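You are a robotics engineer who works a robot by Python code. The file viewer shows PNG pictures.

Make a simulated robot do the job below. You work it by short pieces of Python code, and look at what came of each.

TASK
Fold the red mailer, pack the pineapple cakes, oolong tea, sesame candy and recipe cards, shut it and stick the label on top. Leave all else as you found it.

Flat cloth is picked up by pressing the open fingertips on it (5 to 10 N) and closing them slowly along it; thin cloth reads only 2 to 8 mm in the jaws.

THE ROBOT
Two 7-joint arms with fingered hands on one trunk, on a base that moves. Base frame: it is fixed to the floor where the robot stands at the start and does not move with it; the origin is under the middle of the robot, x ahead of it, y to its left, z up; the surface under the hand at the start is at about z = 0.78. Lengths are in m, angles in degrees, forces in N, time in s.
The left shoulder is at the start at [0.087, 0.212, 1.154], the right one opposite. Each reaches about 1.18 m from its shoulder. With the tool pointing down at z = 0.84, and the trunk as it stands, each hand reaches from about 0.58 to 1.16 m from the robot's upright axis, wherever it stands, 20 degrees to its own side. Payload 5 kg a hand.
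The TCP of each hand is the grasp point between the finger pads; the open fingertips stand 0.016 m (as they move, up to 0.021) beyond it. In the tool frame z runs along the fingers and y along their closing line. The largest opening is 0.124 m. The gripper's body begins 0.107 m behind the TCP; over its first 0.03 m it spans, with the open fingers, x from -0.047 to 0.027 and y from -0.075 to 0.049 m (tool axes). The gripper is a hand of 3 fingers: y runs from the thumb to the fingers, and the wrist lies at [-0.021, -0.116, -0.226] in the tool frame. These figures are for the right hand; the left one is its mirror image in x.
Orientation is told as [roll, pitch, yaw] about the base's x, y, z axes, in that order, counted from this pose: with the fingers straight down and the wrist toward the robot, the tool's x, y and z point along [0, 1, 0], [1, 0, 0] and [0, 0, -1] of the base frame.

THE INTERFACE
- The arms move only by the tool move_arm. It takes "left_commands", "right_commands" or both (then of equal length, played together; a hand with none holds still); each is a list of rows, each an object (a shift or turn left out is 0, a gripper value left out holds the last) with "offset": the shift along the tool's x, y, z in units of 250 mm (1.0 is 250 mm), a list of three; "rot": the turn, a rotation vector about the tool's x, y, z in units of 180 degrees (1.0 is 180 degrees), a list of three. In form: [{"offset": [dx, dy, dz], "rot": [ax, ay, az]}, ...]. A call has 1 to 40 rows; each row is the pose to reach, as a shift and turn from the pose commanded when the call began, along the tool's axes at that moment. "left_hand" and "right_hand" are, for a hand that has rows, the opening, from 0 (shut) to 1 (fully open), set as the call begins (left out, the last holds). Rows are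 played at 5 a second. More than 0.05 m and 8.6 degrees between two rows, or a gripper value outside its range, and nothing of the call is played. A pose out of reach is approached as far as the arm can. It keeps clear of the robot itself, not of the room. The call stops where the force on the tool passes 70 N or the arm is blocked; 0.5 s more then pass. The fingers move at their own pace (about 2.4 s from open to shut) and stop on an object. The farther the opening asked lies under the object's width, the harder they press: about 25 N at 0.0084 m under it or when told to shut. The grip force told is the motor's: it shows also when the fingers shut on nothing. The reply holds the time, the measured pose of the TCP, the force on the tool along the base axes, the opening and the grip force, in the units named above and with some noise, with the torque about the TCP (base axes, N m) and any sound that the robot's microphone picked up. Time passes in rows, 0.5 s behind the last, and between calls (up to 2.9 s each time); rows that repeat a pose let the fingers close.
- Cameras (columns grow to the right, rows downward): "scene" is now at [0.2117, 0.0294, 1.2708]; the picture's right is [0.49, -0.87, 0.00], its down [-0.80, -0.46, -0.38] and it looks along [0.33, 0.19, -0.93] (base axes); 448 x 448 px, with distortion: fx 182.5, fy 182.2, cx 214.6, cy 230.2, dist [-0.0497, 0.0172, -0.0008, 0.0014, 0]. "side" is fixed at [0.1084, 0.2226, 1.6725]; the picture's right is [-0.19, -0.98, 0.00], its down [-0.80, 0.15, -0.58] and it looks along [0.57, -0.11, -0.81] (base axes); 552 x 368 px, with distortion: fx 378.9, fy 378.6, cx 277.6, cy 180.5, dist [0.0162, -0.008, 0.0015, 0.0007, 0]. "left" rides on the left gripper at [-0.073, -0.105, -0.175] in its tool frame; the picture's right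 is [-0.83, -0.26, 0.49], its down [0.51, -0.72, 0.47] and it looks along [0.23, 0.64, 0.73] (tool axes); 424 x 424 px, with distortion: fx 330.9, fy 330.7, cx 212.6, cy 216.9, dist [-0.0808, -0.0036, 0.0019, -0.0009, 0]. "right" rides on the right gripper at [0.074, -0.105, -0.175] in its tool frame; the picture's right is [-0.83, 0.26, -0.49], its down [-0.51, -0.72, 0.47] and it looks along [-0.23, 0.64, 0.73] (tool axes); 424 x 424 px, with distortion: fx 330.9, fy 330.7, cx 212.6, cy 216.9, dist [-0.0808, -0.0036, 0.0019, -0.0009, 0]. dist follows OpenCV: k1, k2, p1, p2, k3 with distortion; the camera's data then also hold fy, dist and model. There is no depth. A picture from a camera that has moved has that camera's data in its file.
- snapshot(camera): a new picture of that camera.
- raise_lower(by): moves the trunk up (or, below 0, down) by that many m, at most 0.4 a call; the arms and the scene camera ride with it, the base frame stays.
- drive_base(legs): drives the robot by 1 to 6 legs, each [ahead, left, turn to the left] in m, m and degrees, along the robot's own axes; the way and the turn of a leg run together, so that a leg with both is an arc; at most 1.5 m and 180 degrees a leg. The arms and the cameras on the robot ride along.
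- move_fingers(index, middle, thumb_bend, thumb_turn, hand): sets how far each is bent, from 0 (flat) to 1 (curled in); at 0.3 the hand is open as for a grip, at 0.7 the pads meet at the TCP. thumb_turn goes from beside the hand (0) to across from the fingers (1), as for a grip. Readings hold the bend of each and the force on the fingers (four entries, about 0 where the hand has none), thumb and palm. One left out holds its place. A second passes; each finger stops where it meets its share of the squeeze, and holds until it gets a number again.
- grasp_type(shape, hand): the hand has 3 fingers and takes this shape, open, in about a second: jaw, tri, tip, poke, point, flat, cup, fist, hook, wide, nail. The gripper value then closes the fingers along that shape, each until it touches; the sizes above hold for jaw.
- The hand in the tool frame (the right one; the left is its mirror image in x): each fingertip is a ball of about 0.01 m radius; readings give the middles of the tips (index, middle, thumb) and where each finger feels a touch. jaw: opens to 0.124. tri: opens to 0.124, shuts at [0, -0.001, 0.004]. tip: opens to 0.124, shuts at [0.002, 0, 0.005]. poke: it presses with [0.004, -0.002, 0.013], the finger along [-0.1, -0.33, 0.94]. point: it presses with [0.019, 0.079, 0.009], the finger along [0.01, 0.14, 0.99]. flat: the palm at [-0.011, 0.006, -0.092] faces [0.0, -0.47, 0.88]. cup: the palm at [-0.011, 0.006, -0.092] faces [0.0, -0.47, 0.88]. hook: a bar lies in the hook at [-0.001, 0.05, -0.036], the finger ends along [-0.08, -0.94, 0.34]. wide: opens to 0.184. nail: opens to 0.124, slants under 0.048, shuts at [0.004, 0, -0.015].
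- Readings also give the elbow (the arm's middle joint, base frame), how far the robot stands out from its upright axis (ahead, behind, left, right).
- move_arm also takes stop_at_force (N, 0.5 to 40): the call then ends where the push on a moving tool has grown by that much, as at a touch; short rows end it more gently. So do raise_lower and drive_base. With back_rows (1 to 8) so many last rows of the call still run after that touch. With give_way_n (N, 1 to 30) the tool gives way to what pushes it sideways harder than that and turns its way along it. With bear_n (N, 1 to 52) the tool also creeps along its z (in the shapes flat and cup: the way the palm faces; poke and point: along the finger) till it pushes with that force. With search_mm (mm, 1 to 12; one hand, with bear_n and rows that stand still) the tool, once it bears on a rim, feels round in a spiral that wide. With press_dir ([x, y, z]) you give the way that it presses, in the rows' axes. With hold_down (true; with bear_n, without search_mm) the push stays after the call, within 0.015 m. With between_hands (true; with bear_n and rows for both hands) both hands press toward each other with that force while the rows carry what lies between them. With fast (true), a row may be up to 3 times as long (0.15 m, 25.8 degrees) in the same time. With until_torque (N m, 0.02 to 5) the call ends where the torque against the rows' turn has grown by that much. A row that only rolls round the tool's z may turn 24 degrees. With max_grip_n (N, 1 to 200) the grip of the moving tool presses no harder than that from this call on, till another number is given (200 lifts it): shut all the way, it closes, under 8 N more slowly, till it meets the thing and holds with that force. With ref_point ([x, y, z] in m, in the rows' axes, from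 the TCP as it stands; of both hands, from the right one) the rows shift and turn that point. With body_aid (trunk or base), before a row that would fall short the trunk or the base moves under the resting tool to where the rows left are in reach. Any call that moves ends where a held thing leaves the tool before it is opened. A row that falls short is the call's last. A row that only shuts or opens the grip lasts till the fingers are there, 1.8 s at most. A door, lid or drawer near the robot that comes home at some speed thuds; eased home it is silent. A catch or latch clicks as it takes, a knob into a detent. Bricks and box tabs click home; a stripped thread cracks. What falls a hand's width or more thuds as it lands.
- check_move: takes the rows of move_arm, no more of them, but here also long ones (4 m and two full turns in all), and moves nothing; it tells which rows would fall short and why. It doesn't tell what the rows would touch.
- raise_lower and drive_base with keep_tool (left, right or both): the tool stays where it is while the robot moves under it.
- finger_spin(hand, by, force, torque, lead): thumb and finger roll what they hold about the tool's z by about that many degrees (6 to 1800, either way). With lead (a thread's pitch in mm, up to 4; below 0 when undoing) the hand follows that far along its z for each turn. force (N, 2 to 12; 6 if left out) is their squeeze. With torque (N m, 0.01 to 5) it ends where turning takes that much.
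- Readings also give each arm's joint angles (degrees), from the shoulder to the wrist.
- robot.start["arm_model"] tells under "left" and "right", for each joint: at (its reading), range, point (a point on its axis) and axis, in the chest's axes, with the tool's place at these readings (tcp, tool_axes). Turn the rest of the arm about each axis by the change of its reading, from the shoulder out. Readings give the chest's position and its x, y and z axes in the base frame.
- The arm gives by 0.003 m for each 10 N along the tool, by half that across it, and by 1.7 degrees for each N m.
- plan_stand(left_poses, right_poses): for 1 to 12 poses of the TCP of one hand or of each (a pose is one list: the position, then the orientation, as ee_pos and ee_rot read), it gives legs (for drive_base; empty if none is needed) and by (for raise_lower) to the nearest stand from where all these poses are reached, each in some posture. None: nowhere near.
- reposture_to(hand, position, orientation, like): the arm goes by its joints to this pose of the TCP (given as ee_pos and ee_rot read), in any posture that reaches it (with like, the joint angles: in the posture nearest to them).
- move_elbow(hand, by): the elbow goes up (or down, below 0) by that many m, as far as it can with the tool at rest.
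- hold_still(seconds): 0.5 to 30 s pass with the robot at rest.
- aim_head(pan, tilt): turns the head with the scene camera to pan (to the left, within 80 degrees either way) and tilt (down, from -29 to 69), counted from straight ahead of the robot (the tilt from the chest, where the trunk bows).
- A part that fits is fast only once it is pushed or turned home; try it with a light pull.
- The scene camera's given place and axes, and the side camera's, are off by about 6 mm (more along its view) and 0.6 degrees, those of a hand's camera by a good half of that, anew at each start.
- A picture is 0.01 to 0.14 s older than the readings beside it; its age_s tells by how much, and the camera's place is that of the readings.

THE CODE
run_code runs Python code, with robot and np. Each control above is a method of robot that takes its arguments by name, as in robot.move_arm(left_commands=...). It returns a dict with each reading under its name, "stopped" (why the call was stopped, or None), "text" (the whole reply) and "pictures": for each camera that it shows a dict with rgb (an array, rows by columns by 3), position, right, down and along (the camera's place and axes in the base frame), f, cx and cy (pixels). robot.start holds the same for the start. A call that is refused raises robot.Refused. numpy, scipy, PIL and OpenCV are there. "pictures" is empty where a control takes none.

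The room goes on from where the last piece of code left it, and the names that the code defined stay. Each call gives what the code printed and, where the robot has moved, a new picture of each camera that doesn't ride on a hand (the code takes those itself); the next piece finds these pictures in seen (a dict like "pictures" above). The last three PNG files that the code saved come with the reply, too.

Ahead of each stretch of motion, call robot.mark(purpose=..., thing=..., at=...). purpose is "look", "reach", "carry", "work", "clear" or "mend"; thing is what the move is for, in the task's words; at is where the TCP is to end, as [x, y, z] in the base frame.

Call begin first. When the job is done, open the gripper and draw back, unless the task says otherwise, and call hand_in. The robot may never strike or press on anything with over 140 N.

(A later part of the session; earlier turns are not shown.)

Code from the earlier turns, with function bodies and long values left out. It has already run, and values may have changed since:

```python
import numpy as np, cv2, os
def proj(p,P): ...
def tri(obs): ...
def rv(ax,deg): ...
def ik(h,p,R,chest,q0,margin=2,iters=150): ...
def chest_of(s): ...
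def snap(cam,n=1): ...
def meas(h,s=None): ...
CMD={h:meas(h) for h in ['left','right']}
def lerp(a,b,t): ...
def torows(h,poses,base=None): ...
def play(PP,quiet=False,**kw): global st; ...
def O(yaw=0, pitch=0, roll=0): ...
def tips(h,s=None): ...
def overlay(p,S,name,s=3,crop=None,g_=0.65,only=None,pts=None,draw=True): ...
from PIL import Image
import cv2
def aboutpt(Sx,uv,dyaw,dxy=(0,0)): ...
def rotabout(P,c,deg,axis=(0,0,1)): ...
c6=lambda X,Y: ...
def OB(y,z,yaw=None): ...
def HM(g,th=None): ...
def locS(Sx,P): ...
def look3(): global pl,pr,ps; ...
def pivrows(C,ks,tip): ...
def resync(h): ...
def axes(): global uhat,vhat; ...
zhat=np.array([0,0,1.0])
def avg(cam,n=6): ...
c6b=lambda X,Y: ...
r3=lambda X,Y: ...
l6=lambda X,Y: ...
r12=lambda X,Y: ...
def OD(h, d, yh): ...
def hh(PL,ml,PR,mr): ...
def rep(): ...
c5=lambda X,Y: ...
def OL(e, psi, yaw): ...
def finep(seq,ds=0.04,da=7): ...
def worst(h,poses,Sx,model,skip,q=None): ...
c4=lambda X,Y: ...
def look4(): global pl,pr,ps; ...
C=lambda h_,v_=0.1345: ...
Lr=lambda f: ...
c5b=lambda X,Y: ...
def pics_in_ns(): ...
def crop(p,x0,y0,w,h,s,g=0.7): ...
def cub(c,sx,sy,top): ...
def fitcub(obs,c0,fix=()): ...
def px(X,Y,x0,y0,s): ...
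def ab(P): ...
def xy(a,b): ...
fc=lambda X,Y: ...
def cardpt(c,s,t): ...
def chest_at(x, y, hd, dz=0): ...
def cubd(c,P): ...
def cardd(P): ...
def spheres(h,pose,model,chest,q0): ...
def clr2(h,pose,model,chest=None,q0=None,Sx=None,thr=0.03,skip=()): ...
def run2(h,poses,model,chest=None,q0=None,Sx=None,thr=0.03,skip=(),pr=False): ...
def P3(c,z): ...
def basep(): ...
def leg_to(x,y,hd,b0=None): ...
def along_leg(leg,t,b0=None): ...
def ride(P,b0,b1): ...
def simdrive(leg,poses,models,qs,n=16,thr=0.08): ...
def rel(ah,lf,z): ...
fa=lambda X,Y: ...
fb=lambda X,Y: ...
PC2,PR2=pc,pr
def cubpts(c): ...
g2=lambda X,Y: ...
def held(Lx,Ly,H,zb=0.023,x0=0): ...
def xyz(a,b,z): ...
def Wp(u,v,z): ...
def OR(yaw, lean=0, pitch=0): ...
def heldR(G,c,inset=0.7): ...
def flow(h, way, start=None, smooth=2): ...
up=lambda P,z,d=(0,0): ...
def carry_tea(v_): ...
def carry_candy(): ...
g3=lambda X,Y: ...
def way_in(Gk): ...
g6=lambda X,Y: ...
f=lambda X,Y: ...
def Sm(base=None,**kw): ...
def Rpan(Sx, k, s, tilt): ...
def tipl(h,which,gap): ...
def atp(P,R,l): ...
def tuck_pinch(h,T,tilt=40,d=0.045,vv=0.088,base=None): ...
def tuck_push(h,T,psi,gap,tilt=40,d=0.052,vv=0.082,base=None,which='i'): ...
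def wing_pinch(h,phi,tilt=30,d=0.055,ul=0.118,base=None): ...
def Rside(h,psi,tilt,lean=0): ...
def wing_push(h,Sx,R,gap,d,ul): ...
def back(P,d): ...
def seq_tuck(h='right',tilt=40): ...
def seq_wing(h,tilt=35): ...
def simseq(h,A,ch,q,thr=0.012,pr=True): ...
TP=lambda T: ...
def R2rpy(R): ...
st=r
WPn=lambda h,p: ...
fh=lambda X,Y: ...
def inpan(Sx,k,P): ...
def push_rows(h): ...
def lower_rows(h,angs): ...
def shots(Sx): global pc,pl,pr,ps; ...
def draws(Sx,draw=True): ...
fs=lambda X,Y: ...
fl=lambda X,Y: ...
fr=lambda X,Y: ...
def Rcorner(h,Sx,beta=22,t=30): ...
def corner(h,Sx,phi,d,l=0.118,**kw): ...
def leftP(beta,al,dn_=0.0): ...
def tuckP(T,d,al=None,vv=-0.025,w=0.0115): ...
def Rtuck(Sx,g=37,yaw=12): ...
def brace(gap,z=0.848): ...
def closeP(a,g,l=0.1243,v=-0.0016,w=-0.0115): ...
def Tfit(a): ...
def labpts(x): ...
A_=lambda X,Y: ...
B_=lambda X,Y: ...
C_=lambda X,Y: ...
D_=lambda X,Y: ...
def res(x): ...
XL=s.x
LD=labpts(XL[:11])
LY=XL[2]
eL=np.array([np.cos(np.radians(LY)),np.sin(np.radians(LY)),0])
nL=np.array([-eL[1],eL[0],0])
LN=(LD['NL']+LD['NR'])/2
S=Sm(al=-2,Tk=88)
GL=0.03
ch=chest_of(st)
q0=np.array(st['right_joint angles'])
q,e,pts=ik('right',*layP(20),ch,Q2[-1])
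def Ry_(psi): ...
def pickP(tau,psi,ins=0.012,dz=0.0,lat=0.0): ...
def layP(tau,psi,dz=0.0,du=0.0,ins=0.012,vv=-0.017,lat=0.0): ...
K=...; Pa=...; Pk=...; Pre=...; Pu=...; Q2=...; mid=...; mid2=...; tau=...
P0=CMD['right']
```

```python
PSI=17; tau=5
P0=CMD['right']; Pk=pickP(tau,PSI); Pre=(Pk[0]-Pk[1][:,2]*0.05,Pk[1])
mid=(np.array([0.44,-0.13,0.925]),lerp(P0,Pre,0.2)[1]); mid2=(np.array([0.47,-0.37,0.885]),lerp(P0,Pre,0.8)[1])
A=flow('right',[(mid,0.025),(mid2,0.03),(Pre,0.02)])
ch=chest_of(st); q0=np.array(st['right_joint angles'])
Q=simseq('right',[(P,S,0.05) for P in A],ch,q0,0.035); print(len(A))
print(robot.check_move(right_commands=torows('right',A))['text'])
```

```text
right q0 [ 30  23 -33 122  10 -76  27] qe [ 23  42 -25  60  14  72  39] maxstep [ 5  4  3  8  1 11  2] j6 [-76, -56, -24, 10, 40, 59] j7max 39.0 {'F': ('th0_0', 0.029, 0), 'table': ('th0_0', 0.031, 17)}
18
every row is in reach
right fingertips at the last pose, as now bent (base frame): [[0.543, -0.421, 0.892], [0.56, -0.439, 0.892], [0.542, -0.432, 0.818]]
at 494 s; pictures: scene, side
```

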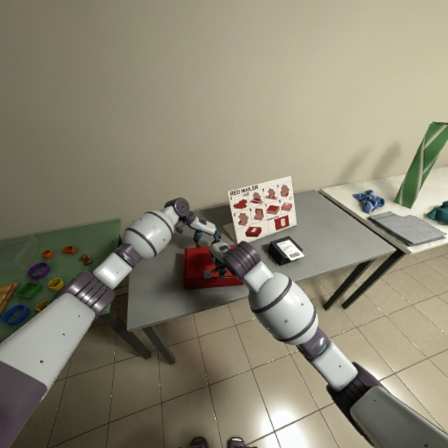

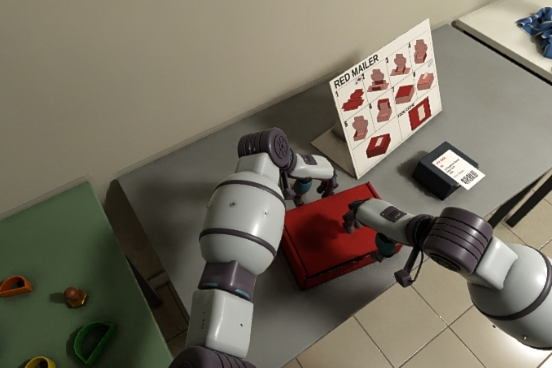

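```python
A=flow('right',[(mid,5),(mid2,12),(Pre,6)])
robot.mark(purpose='reach',thing='label',at=[float(x) for x in Pre[0]])
r=play({'right':A},right_hand=GL/0.124)
PRb=avg('right',3); PSb=avg('side',4); PCb=avg('scene',4)
def drawlab(p,x0,y0,w,h,s,D=None,g=0.6):
    D=LD if D is None else D; im=crop(p,x0,y0,w,h,s,g).copy()
    def ln(a,b,c):
        u=proj(p,np.linspace(a,b,8)); u=((u-[x0,y0]+0.5)*s-0.5).astype(np.int32)
        cv2.polylines(im,[u.reshape(-1,1,2)],False,c,1,cv2.LINE_AA)
    for a,b in (('FL','FR'),('FR','NR'),('NR','NL'),('NL','FL')):
        ln(D[a],D[b],(0,255,0))
        if 't'+a in D: ln(D['t'+a],D['t'+b],(0,200,255)); ln(D['b'+a],D['b'+b],(0,200,255)); ln(D['t'+a],D['b'+a],(0,200,255))
    return im
Image.fromarray(np.hstack([crop(PRb,0,0,424,424,2,0.6),drawlab(PRb,0,0,424,424,2)])).save('a.png')
Image.fromarray(drawlab(PSb,400,130,130,110,8)).save('b.png')
```

```text
t 499.6 stopped: None
right pos [0.5431, -0.4314, 0.8562] rot [20.8, -84.2, 23.8] F [0.0, 0.8, 0.9] T [-0.03, 0.01, 0.0] gap 0.0292 gf 0.1 ff [0.0, 0.0, 0.1, 0.1, 0.1, 0.0] 
   q [23.3, 42.5, -25.0, 60.9, 14.1, 71.5, 39.3] elbow [0.012, -0.598, 0.9934]
  >> right joints allow a turn about the tool's z of: [250.0, -360.0]
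at 500 s; pictures: scene, side, a.png, b.png
```

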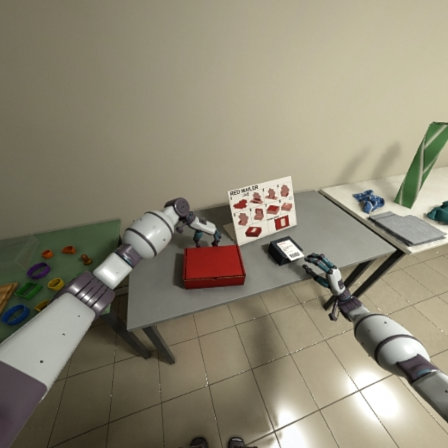

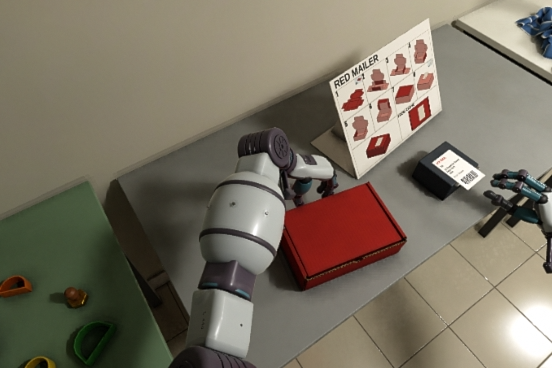

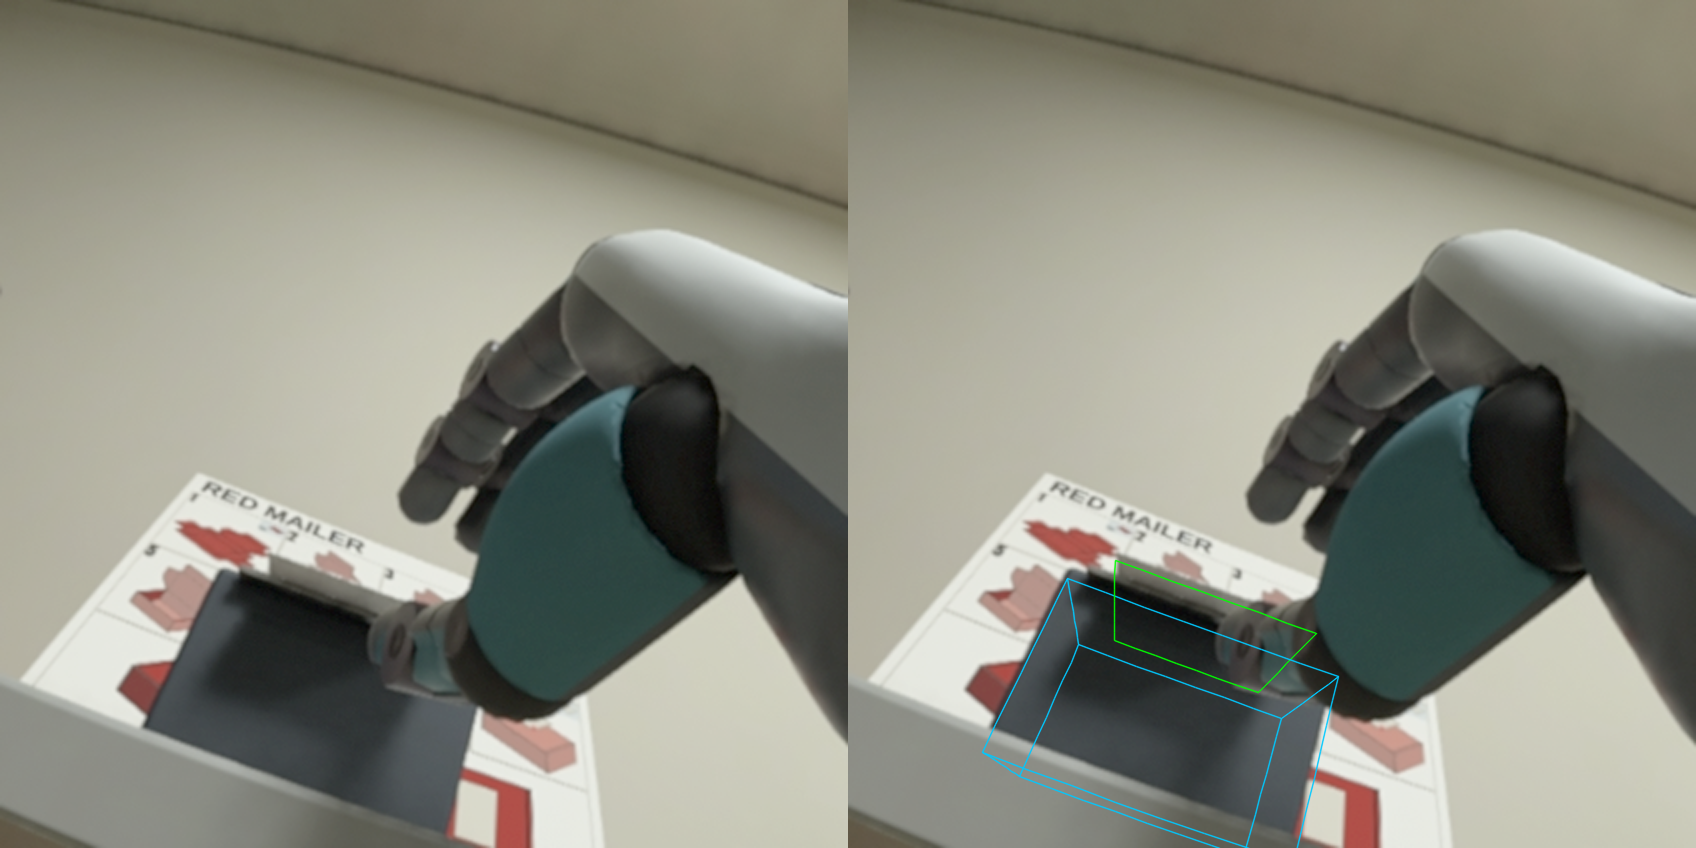

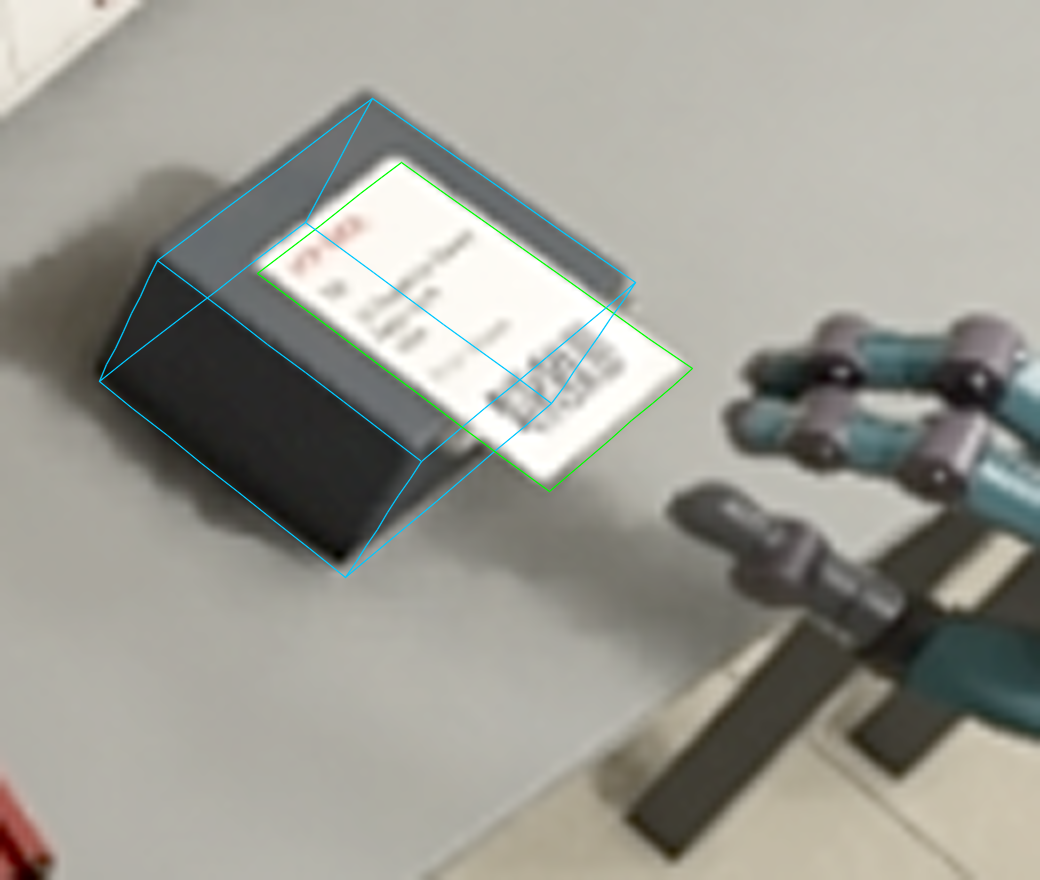

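```python
def drawtips(im,p,x0,y0,s,T):
    for t in T:
        u=(proj(p,t)[0]-[x0,y0]+0.5)*s-0.5; rr=0.01*p['f']/((t-p['position'])@p['along'])*s
        cv2.circle(im,(int(u[0]),int(u[1])),int(rr),(255,255,0),1,cv2.LINE_AA)
    return im
T=tips('right'); print(T.round(4))
Image.fromarray(drawtips(drawlab(PRb,95,215,170,150,7,g=0.5),PRb,95,215,7,T)).save('a.png')
Image.fromarray(drawtips(drawlab(PSb,445,150,80,70,13),PSb,445,150,13,T)).save('b.png')
```

```text
[[ 0.5432 -0.4201  0.8796]
 [ 0.5594 -0.4385  0.8803]
 [ 0.5437 -0.4302  0.8297]]
at 500 s; pictures: a.png, b.png
```

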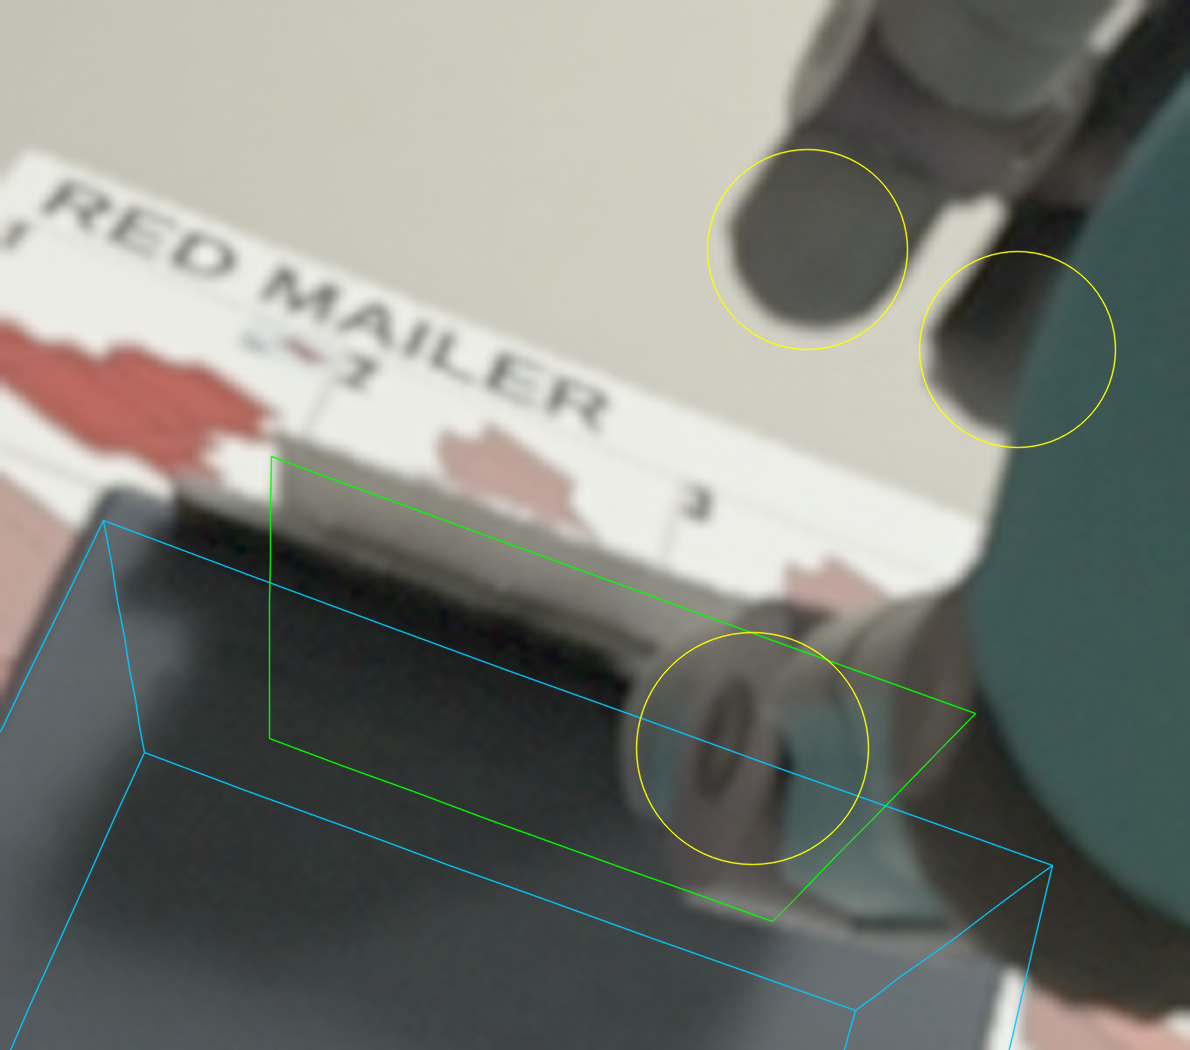

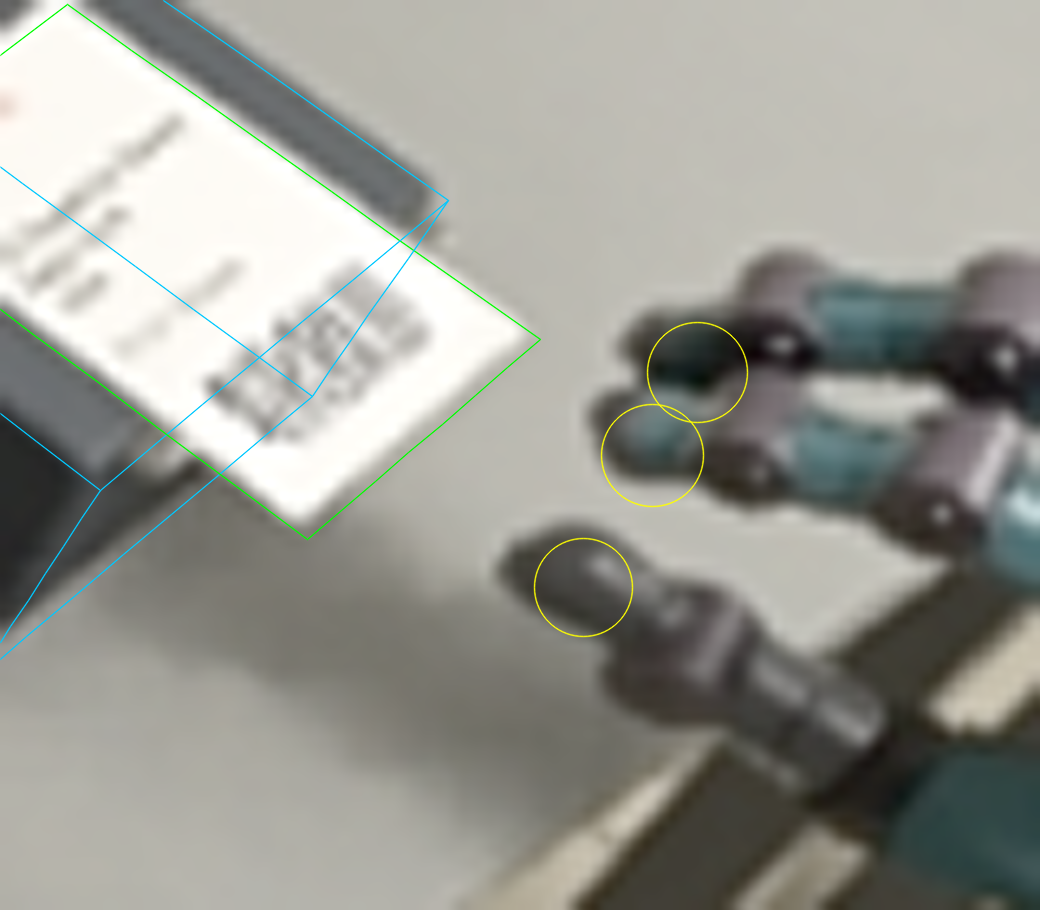

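```python
LN[2]=0.853; INS=0.011
Pk=pickP(5,PSI,ins=INS)
robot.mark(purpose='reach',thing='label',at=[float(x) for x in Pk[0]])
A=flow('right',[(Pk,5)])
r=play({'right':A})
if abs(np.array(st['right_ft_force'])).max()<3 and max(st['right_finger forces'])<0.8:
    r=play({'right':[CMD['right']]},right_hand=0,max_grip_n=10)
print(tips('right').round(4),st.get('right_touch'),st['right_fingertips'])
PRc=avg('right',2); PSc=avg('side',3)
T=tips('right')
Image.fromarray(crop(PRc,60,180,220,200,5,g=0.5)).save('a.png')
Image.fromarray(drawtips(drawlab(PSc,405,135,110,85,10),PSc,405,135,10,T)).save('b.png')
```

```text
t 501.1 stopped: None
right pos [0.5766, -0.398, 0.8514] rot [20.2, -84.5, 24.5] F [0.2, -0.3, 1.0] T [0.07, 0.01, 0.02] gap 0.0292 gf 0.0 ff [0.0, 0.1, 0.0, 0.0, 0.0, 0.0] 
   q [28.1, 39.0, -26.9, 57.3, 12.2, 70.6, 39.2] elbow [0.0377, -0.5705, 0.9822]
  >> right joints allow a turn about the tool's z of: [260.0, -360.0]
t 502.8 stopped: None
right pos [0.5754, -0.397, 0.8523] rot [19.5, -84.8, 24.8] F [1.2, 0.8, 3.2] T [0.02, 0.0, -0.04] gap 0.0 gf 10.2 ff [5.0, 3.4, 0.1, 0.0, 0.7, 0.0] 
   q [28.1, 39.0, -26.8, 57.3, 12.2, 70.6, 39.2] elbow [0.0422, -0.5721, 0.9826]
  >> right joints allow a turn about the tool's z of: [260.0, -360.0]
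[[ 0.5738 -0.3878  0.8627]
 [ 0.5914 -0.405   0.8624]
 [ 0.577  -0.3958  0.8434]] [[0.0086, 0.0011, 0.0062], [-0.0156, 0.0028, 0.006], [0.0016, 0.0026, 0.0018]] [[0.008, 0.0106, 0.0044], [-0.0166, 0.0111, 0.005], [-0.0005, -0.0087, 0.0027]]
at 503 s; pictures: scene, side, a.png, b.png
```

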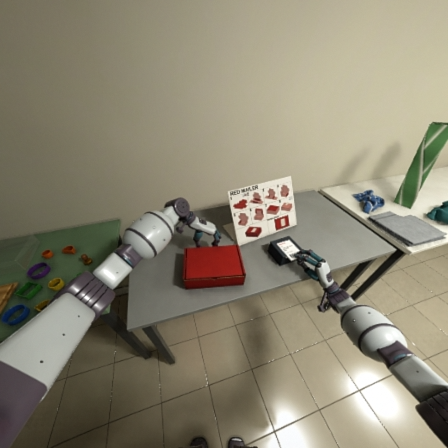

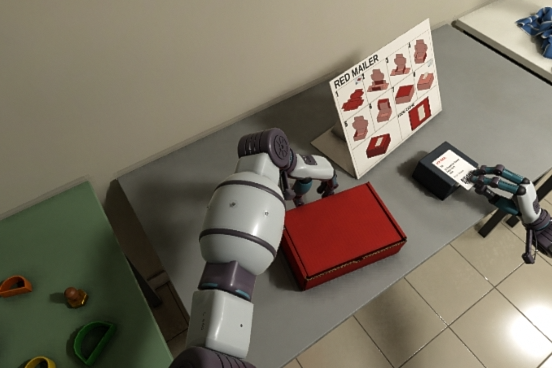

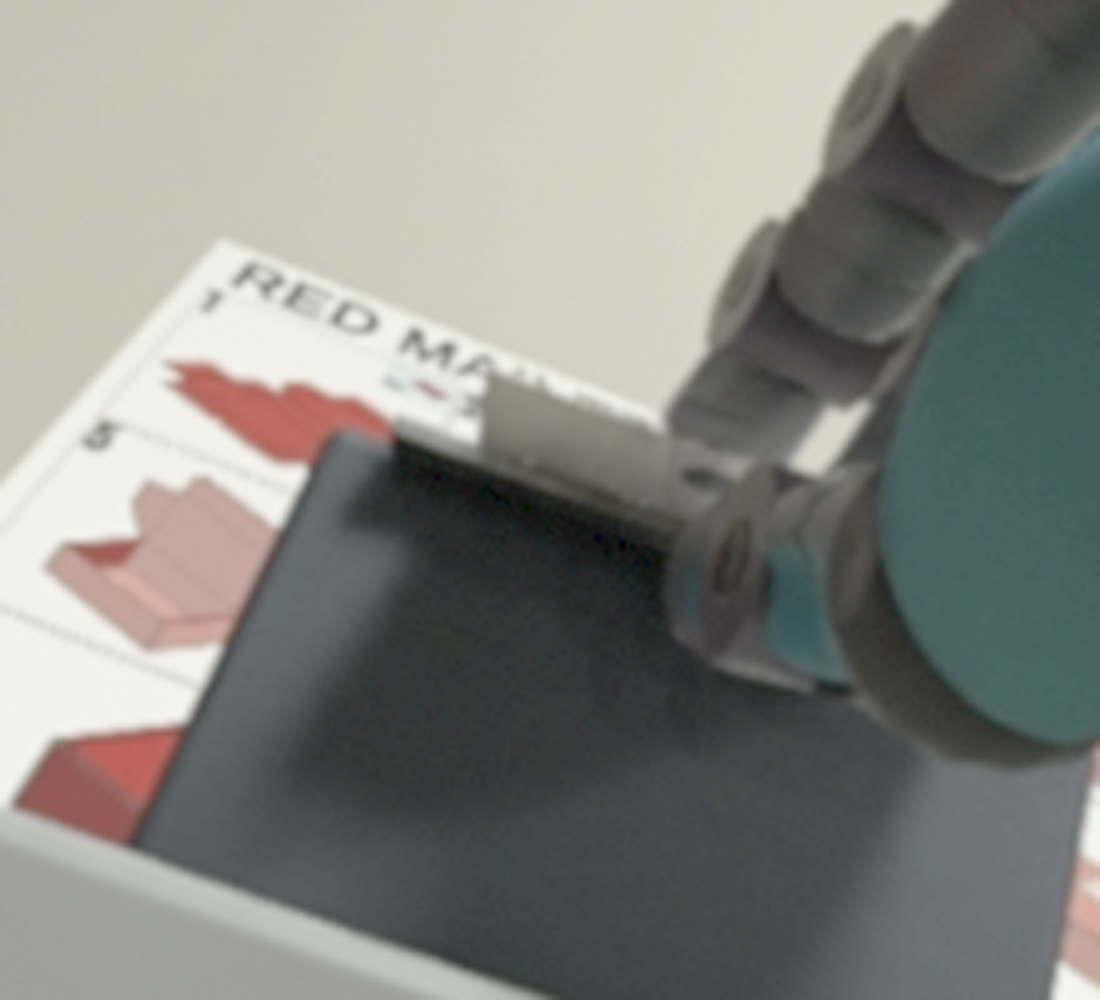

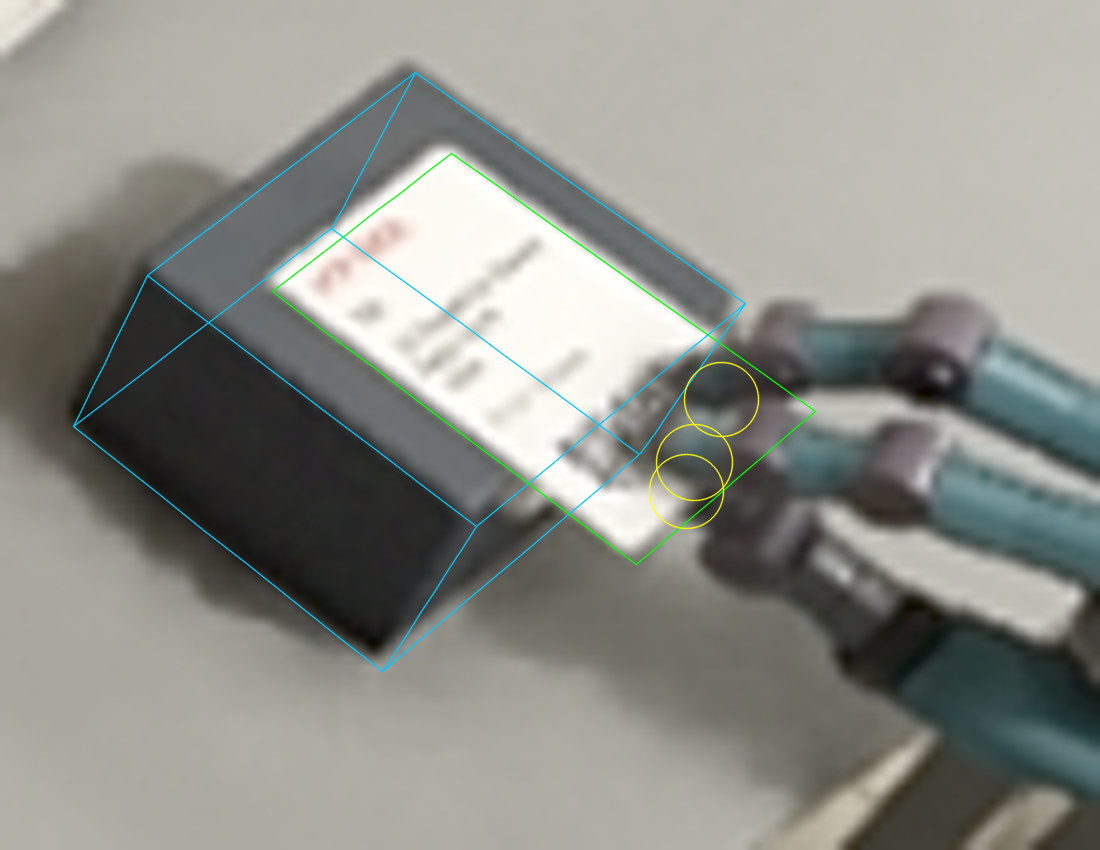

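```python
Pk=CMD['right']; FE=(LD['FL']+LD['FR'])/2; FE[2]=0.853
def peelP(a,dz=0.0,db=0.0):
    Rp=rv(nL,a); return (FE+Rp@(Pk[0]-FE)+zhat*dz-eL*db,Rp@Pk[1])
print(peelP(10)[0]-Pk[0], R2rpy(peelP(10)[1]))
A=[peelP(0.5,0.001),peelP(1.5,0.002),peelP(3,0.003),peelP(5,0.005,0.001),peelP(7,0.008,0.002),peelP(9,0.012,0.003)]
robot.mark(purpose='work',thing='label',at=[float(x) for x in A[-1][0]])
r=play({'right':A},stop_at_force=12)
print(tips('right').round(4),st.get('right_touch'),st['right_fingertips'])
PRc=avg('right',2); PSc=avg('side',3)
T=tips('right')
Image.fromarray(crop(PRc,60,180,220,200,5,g=0.5)).save('a.png')
Image.fromarray(drawtips(drawlab(PSc,405,125,110,95,10),PSc,405,125,10,T)).save('b.png')
```

```text
[0.00150795 0.00078442 0.01876175] [ 17.        -75.         27.4828709]
t 504.7 stopped: None
right pos [0.5777, -0.3973, 0.8814] rot [17.9, -75.6, 26.5] F [-0.5, 0.0, -0.1] T [0.02, 0.02, 0.02] gap 0.0 gf 7.3 ff [3.2, 1.7, 0.0, 0.0, 5.1, 0.0] 
   q [23.8, 46.0, -26.4, 70.7, 13.6, 55.5, 41.5] elbow [0.0151, -0.6211, 1.0114]
  >> right joints allow a turn about the tool's z of: [240.0, -230.0]
[[ 0.5783 -0.3869  0.8879]
 [ 0.594  -0.4038  0.8882]
 [ 0.5777 -0.3966  0.8734]] [[0.0069, 0.0002, 0.0043], [-0.0112, 0.0029, 0.0062], [0.002, 0.001, 0.0037]] [[0.0075, 0.0076, 0.006], [-0.0154, 0.0095, 0.0051], [-0.0001, -0.0077, 0.0024]]
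at 505 s; pictures: scene, side, a.png, b.png
```

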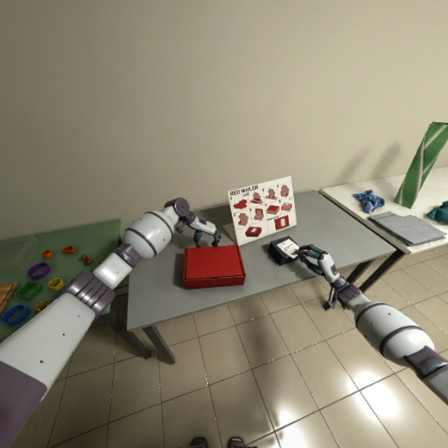

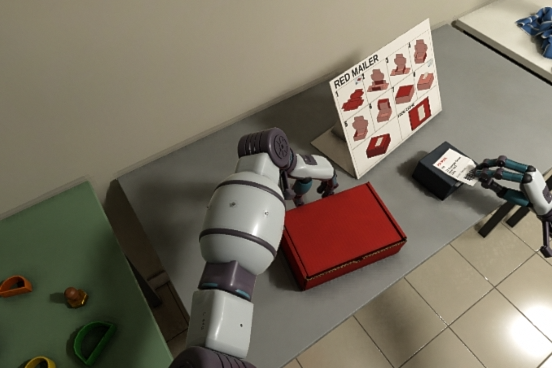

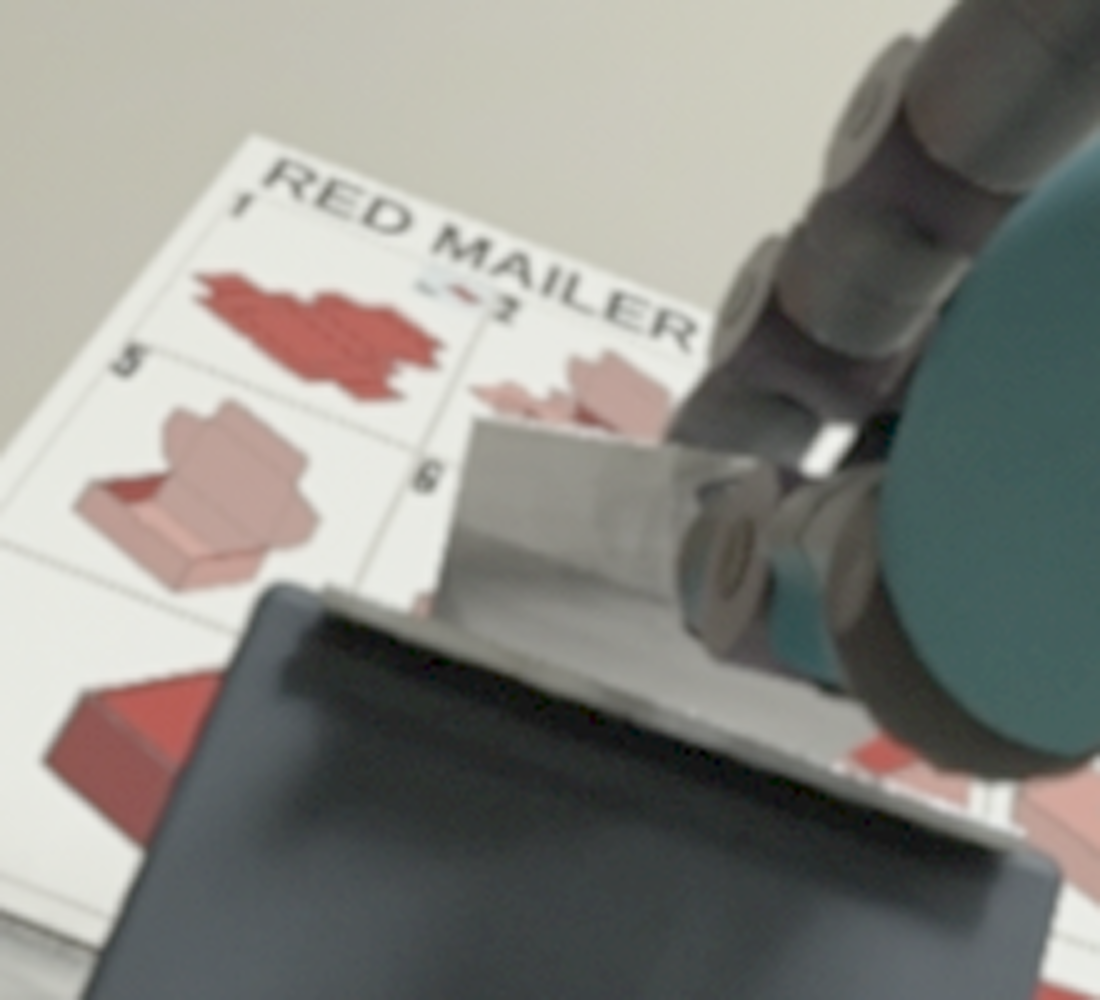

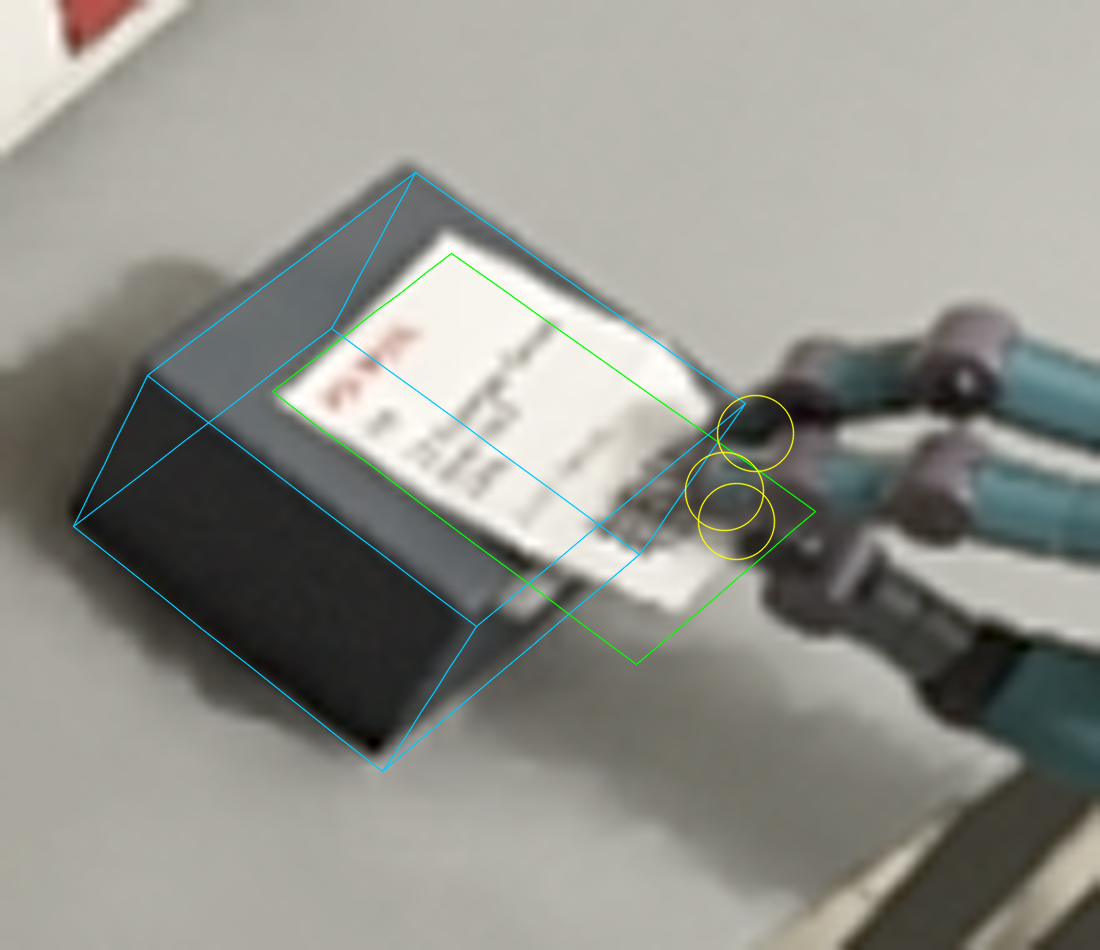

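```python
P0=CMD['right']
A=[(P0[0]+zhat*z+eL*e,P0[1]) for z,e in ((0.005,0),(0.012,0.0005),(0.021,0.001),(0.031,0.001),(0.042,0.001),(0.054,0.0))]
robot.mark(purpose='carry',thing='label',at=[float(x) for x in A[-1][0]])
r=play({'right':A})
print(tips('right').round(4),st.get('right_touch'),st['right_fingertips'])
PRc=avg('right',2); PSc=avg('side',3); PCc=avg('scene',4); PLc=snap('left')
T=tips('right')
Image.fromarray(np.hstack([crop(PRc,60,200,220,224,4,g=0.5),crop(PLc,100,0,220,224,4,g=0.5)])).save('a.png')
Image.fromarray(drawtips(drawlab(PSc,405,115,130,105,9),PSc,405,115,9,T)).save('b.png')
Image.fromarray(crop(PCc,260,218,70,56,15,0.6)).save('c.png')
```

```text
t 506.3 stopped: None
right pos [0.5772, -0.3966, 0.9352] rot [17.7, -75.4, 26.8] F [0.1, 1.4, 0.1] T [-0.02, 0.01, -0.02] gap 0.0 gf 7.0 ff [3.3, 1.7, 0.0, 0.1, 4.9, 0.0] 
   q [21.9, 49.7, -23.8, 78.7, 15.6, 50.0, 42.1] elbow [0.0032, -0.6439, 1.0322]
  >> right joints allow a turn about the tool's z of: [230.0, -230.0]
[[ 0.5778 -0.3862  0.9417]
 [ 0.5935 -0.4031  0.942 ]
 [ 0.5772 -0.3959  0.9272]] [[0.007, 0.0002, 0.0035], [-0.0108, 0.0031, 0.0054], [0.0018, 0.0014, 0.0043]] [[0.0075, 0.0076, 0.006], [-0.0154, 0.0095, 0.0051], [-0.0001, -0.0077, 0.0024]]
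at 506 s; pictures: scene, side, a.png, b.png, c.png
```

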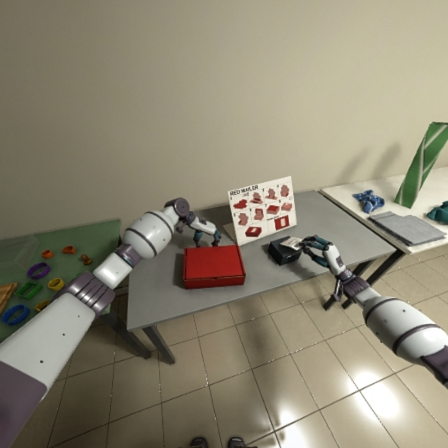

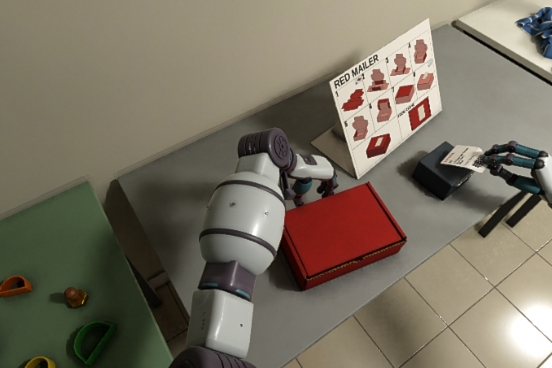

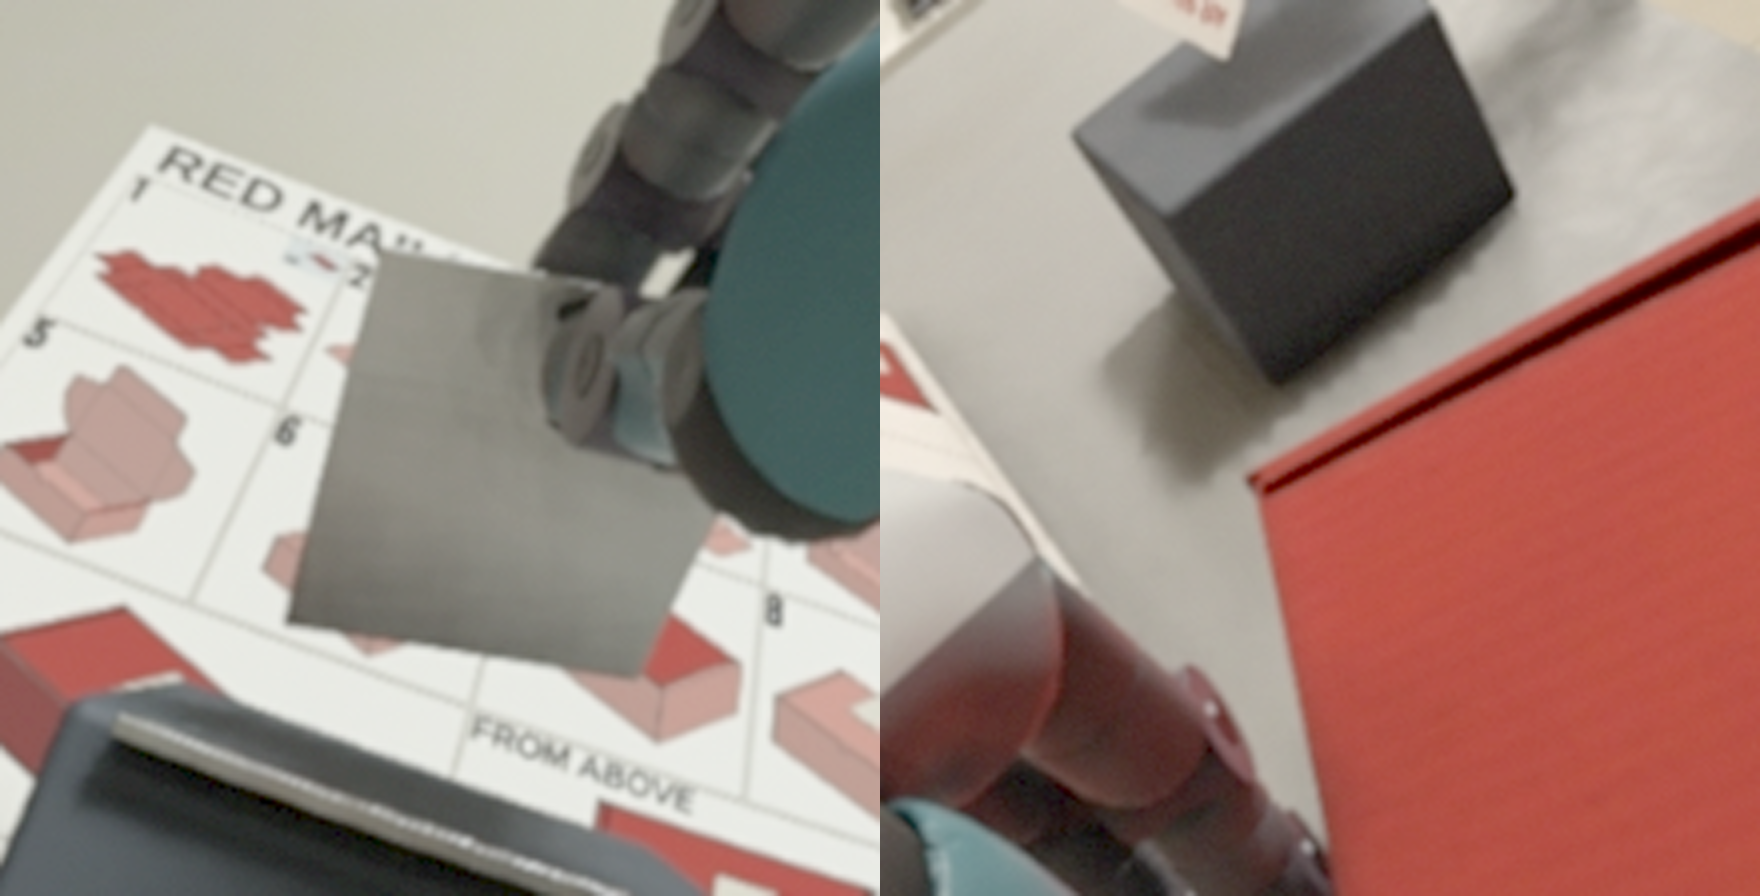

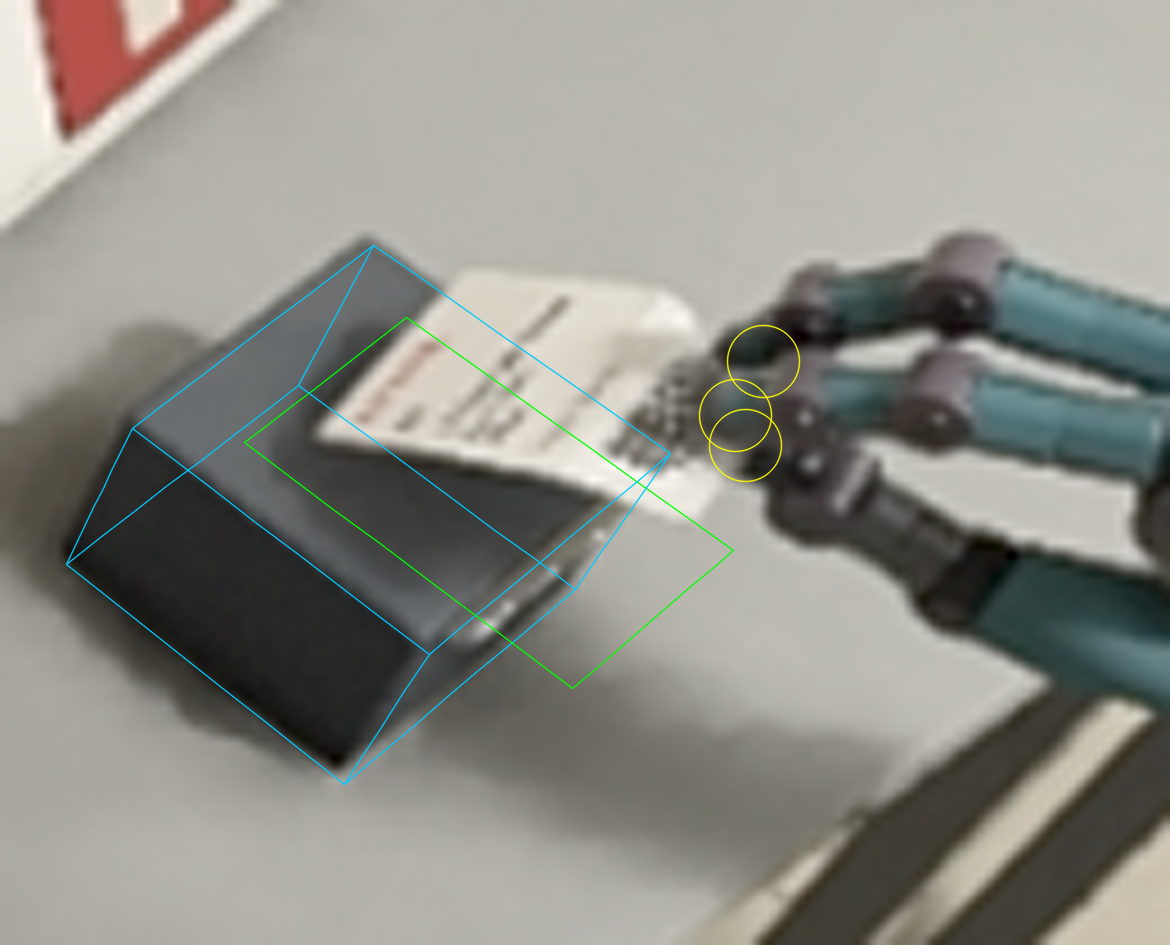

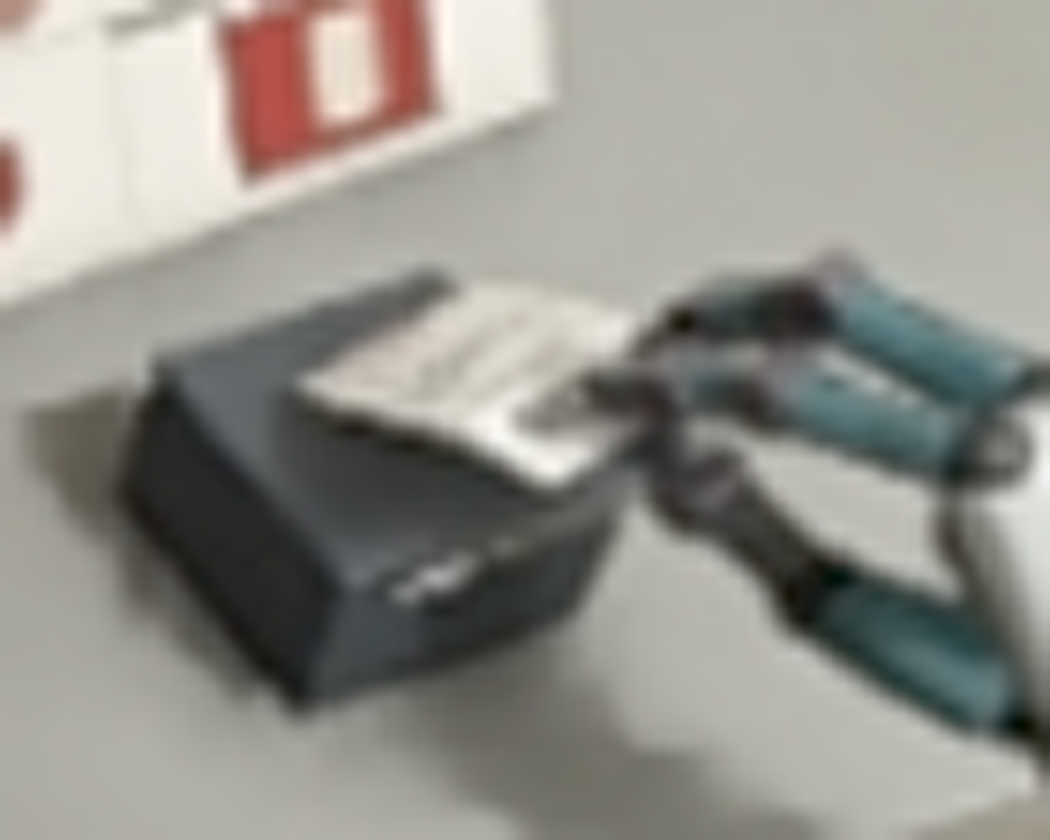

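```python
def shp(p,d): q=dict(p); q['position']=np.array(p['position'])-np.array(d); return q
bS=XL[11:14]; bC=XL[14:17]
ps_,pc_=shp(PSc,bS),shp(PCc,bC)
Rr=lambda X,Y:np.array(px(X,Y,60,200,4))-[1.2,-1.5]; Ss=lambda X,Y:px(X,Y,405,115,9); Cc=lambda X,Y:px(X,Y,260,218,15)
HC={}
HC['FL'],e=tri([(PRc,Rr(288,624)),(ps_,Ss(315,437)),(pc_,Cc(297,385)),(PLc,px(348,62,100,0,4))]); print(e)
HC['FR'],e=tri([(PRc,Rr(640,678)),(ps_,Ss(467,268)),(pc_,Cc(480,280))]); print(e)
HC['NL'],e=tri([(PRc,Rr(383,250)),(ps_,Ss(688,520)),(pc_,Cc(550,485))]); print(e)
m=meas('right')
for k,v in HC.items(): d=v-m[0]; print(k,v.round(4),'e,n,z',np.round([d@eL,d@nL,d[2]],4),'tool',(d@m[1]).round(4))
print(np.linalg.norm(HC['FL']-HC['FR']),np.linalg.norm(HC['FL']-HC['NL']))
```

```text
[array([-2.1,  2. ]), array([-0. , -0.5]), array([0. , 0.1]), array([-0.6, -1.4])]
[array([-0.8,  0.3]), array([ 0.2, -0.2]), array([0., 0.])]
[array([-0.2,  0.6]), array([0.2, 0.6]), array([-0. , -0.4])]
FL [ 0.6374 -0.3205  0.872 ] e,n,z [ 0.0885  0.0397 -0.0632] tool [ 0.0081 -0.039   0.1087]
FR [ 0.6779 -0.3834  0.8873] e,n,z [ 0.0954 -0.0348 -0.0479] tool [-0.0639 -0.0222  0.0896]
NL [ 0.5497 -0.3658  0.929 ] e,n,z [-0.0101  0.04   -0.0062] tool [ 0.0406 -0.0086  0.0038]
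0.07636318927399598 0.11391953825970258
at 506 s; pictures: none, as the robot has not moved
```

```python
overlay(ps_,S,'a.png',7,(270,170,420,300),0.6); overlay(pc_,S,'b.png',12,(172,232,257,300),0.6)
Image.fromarray(crop(PR2,0,135,120,125,8,0.7)).save('c.png')
```

```text
at 506 s; pictures: a.png, b.png, c.png
```

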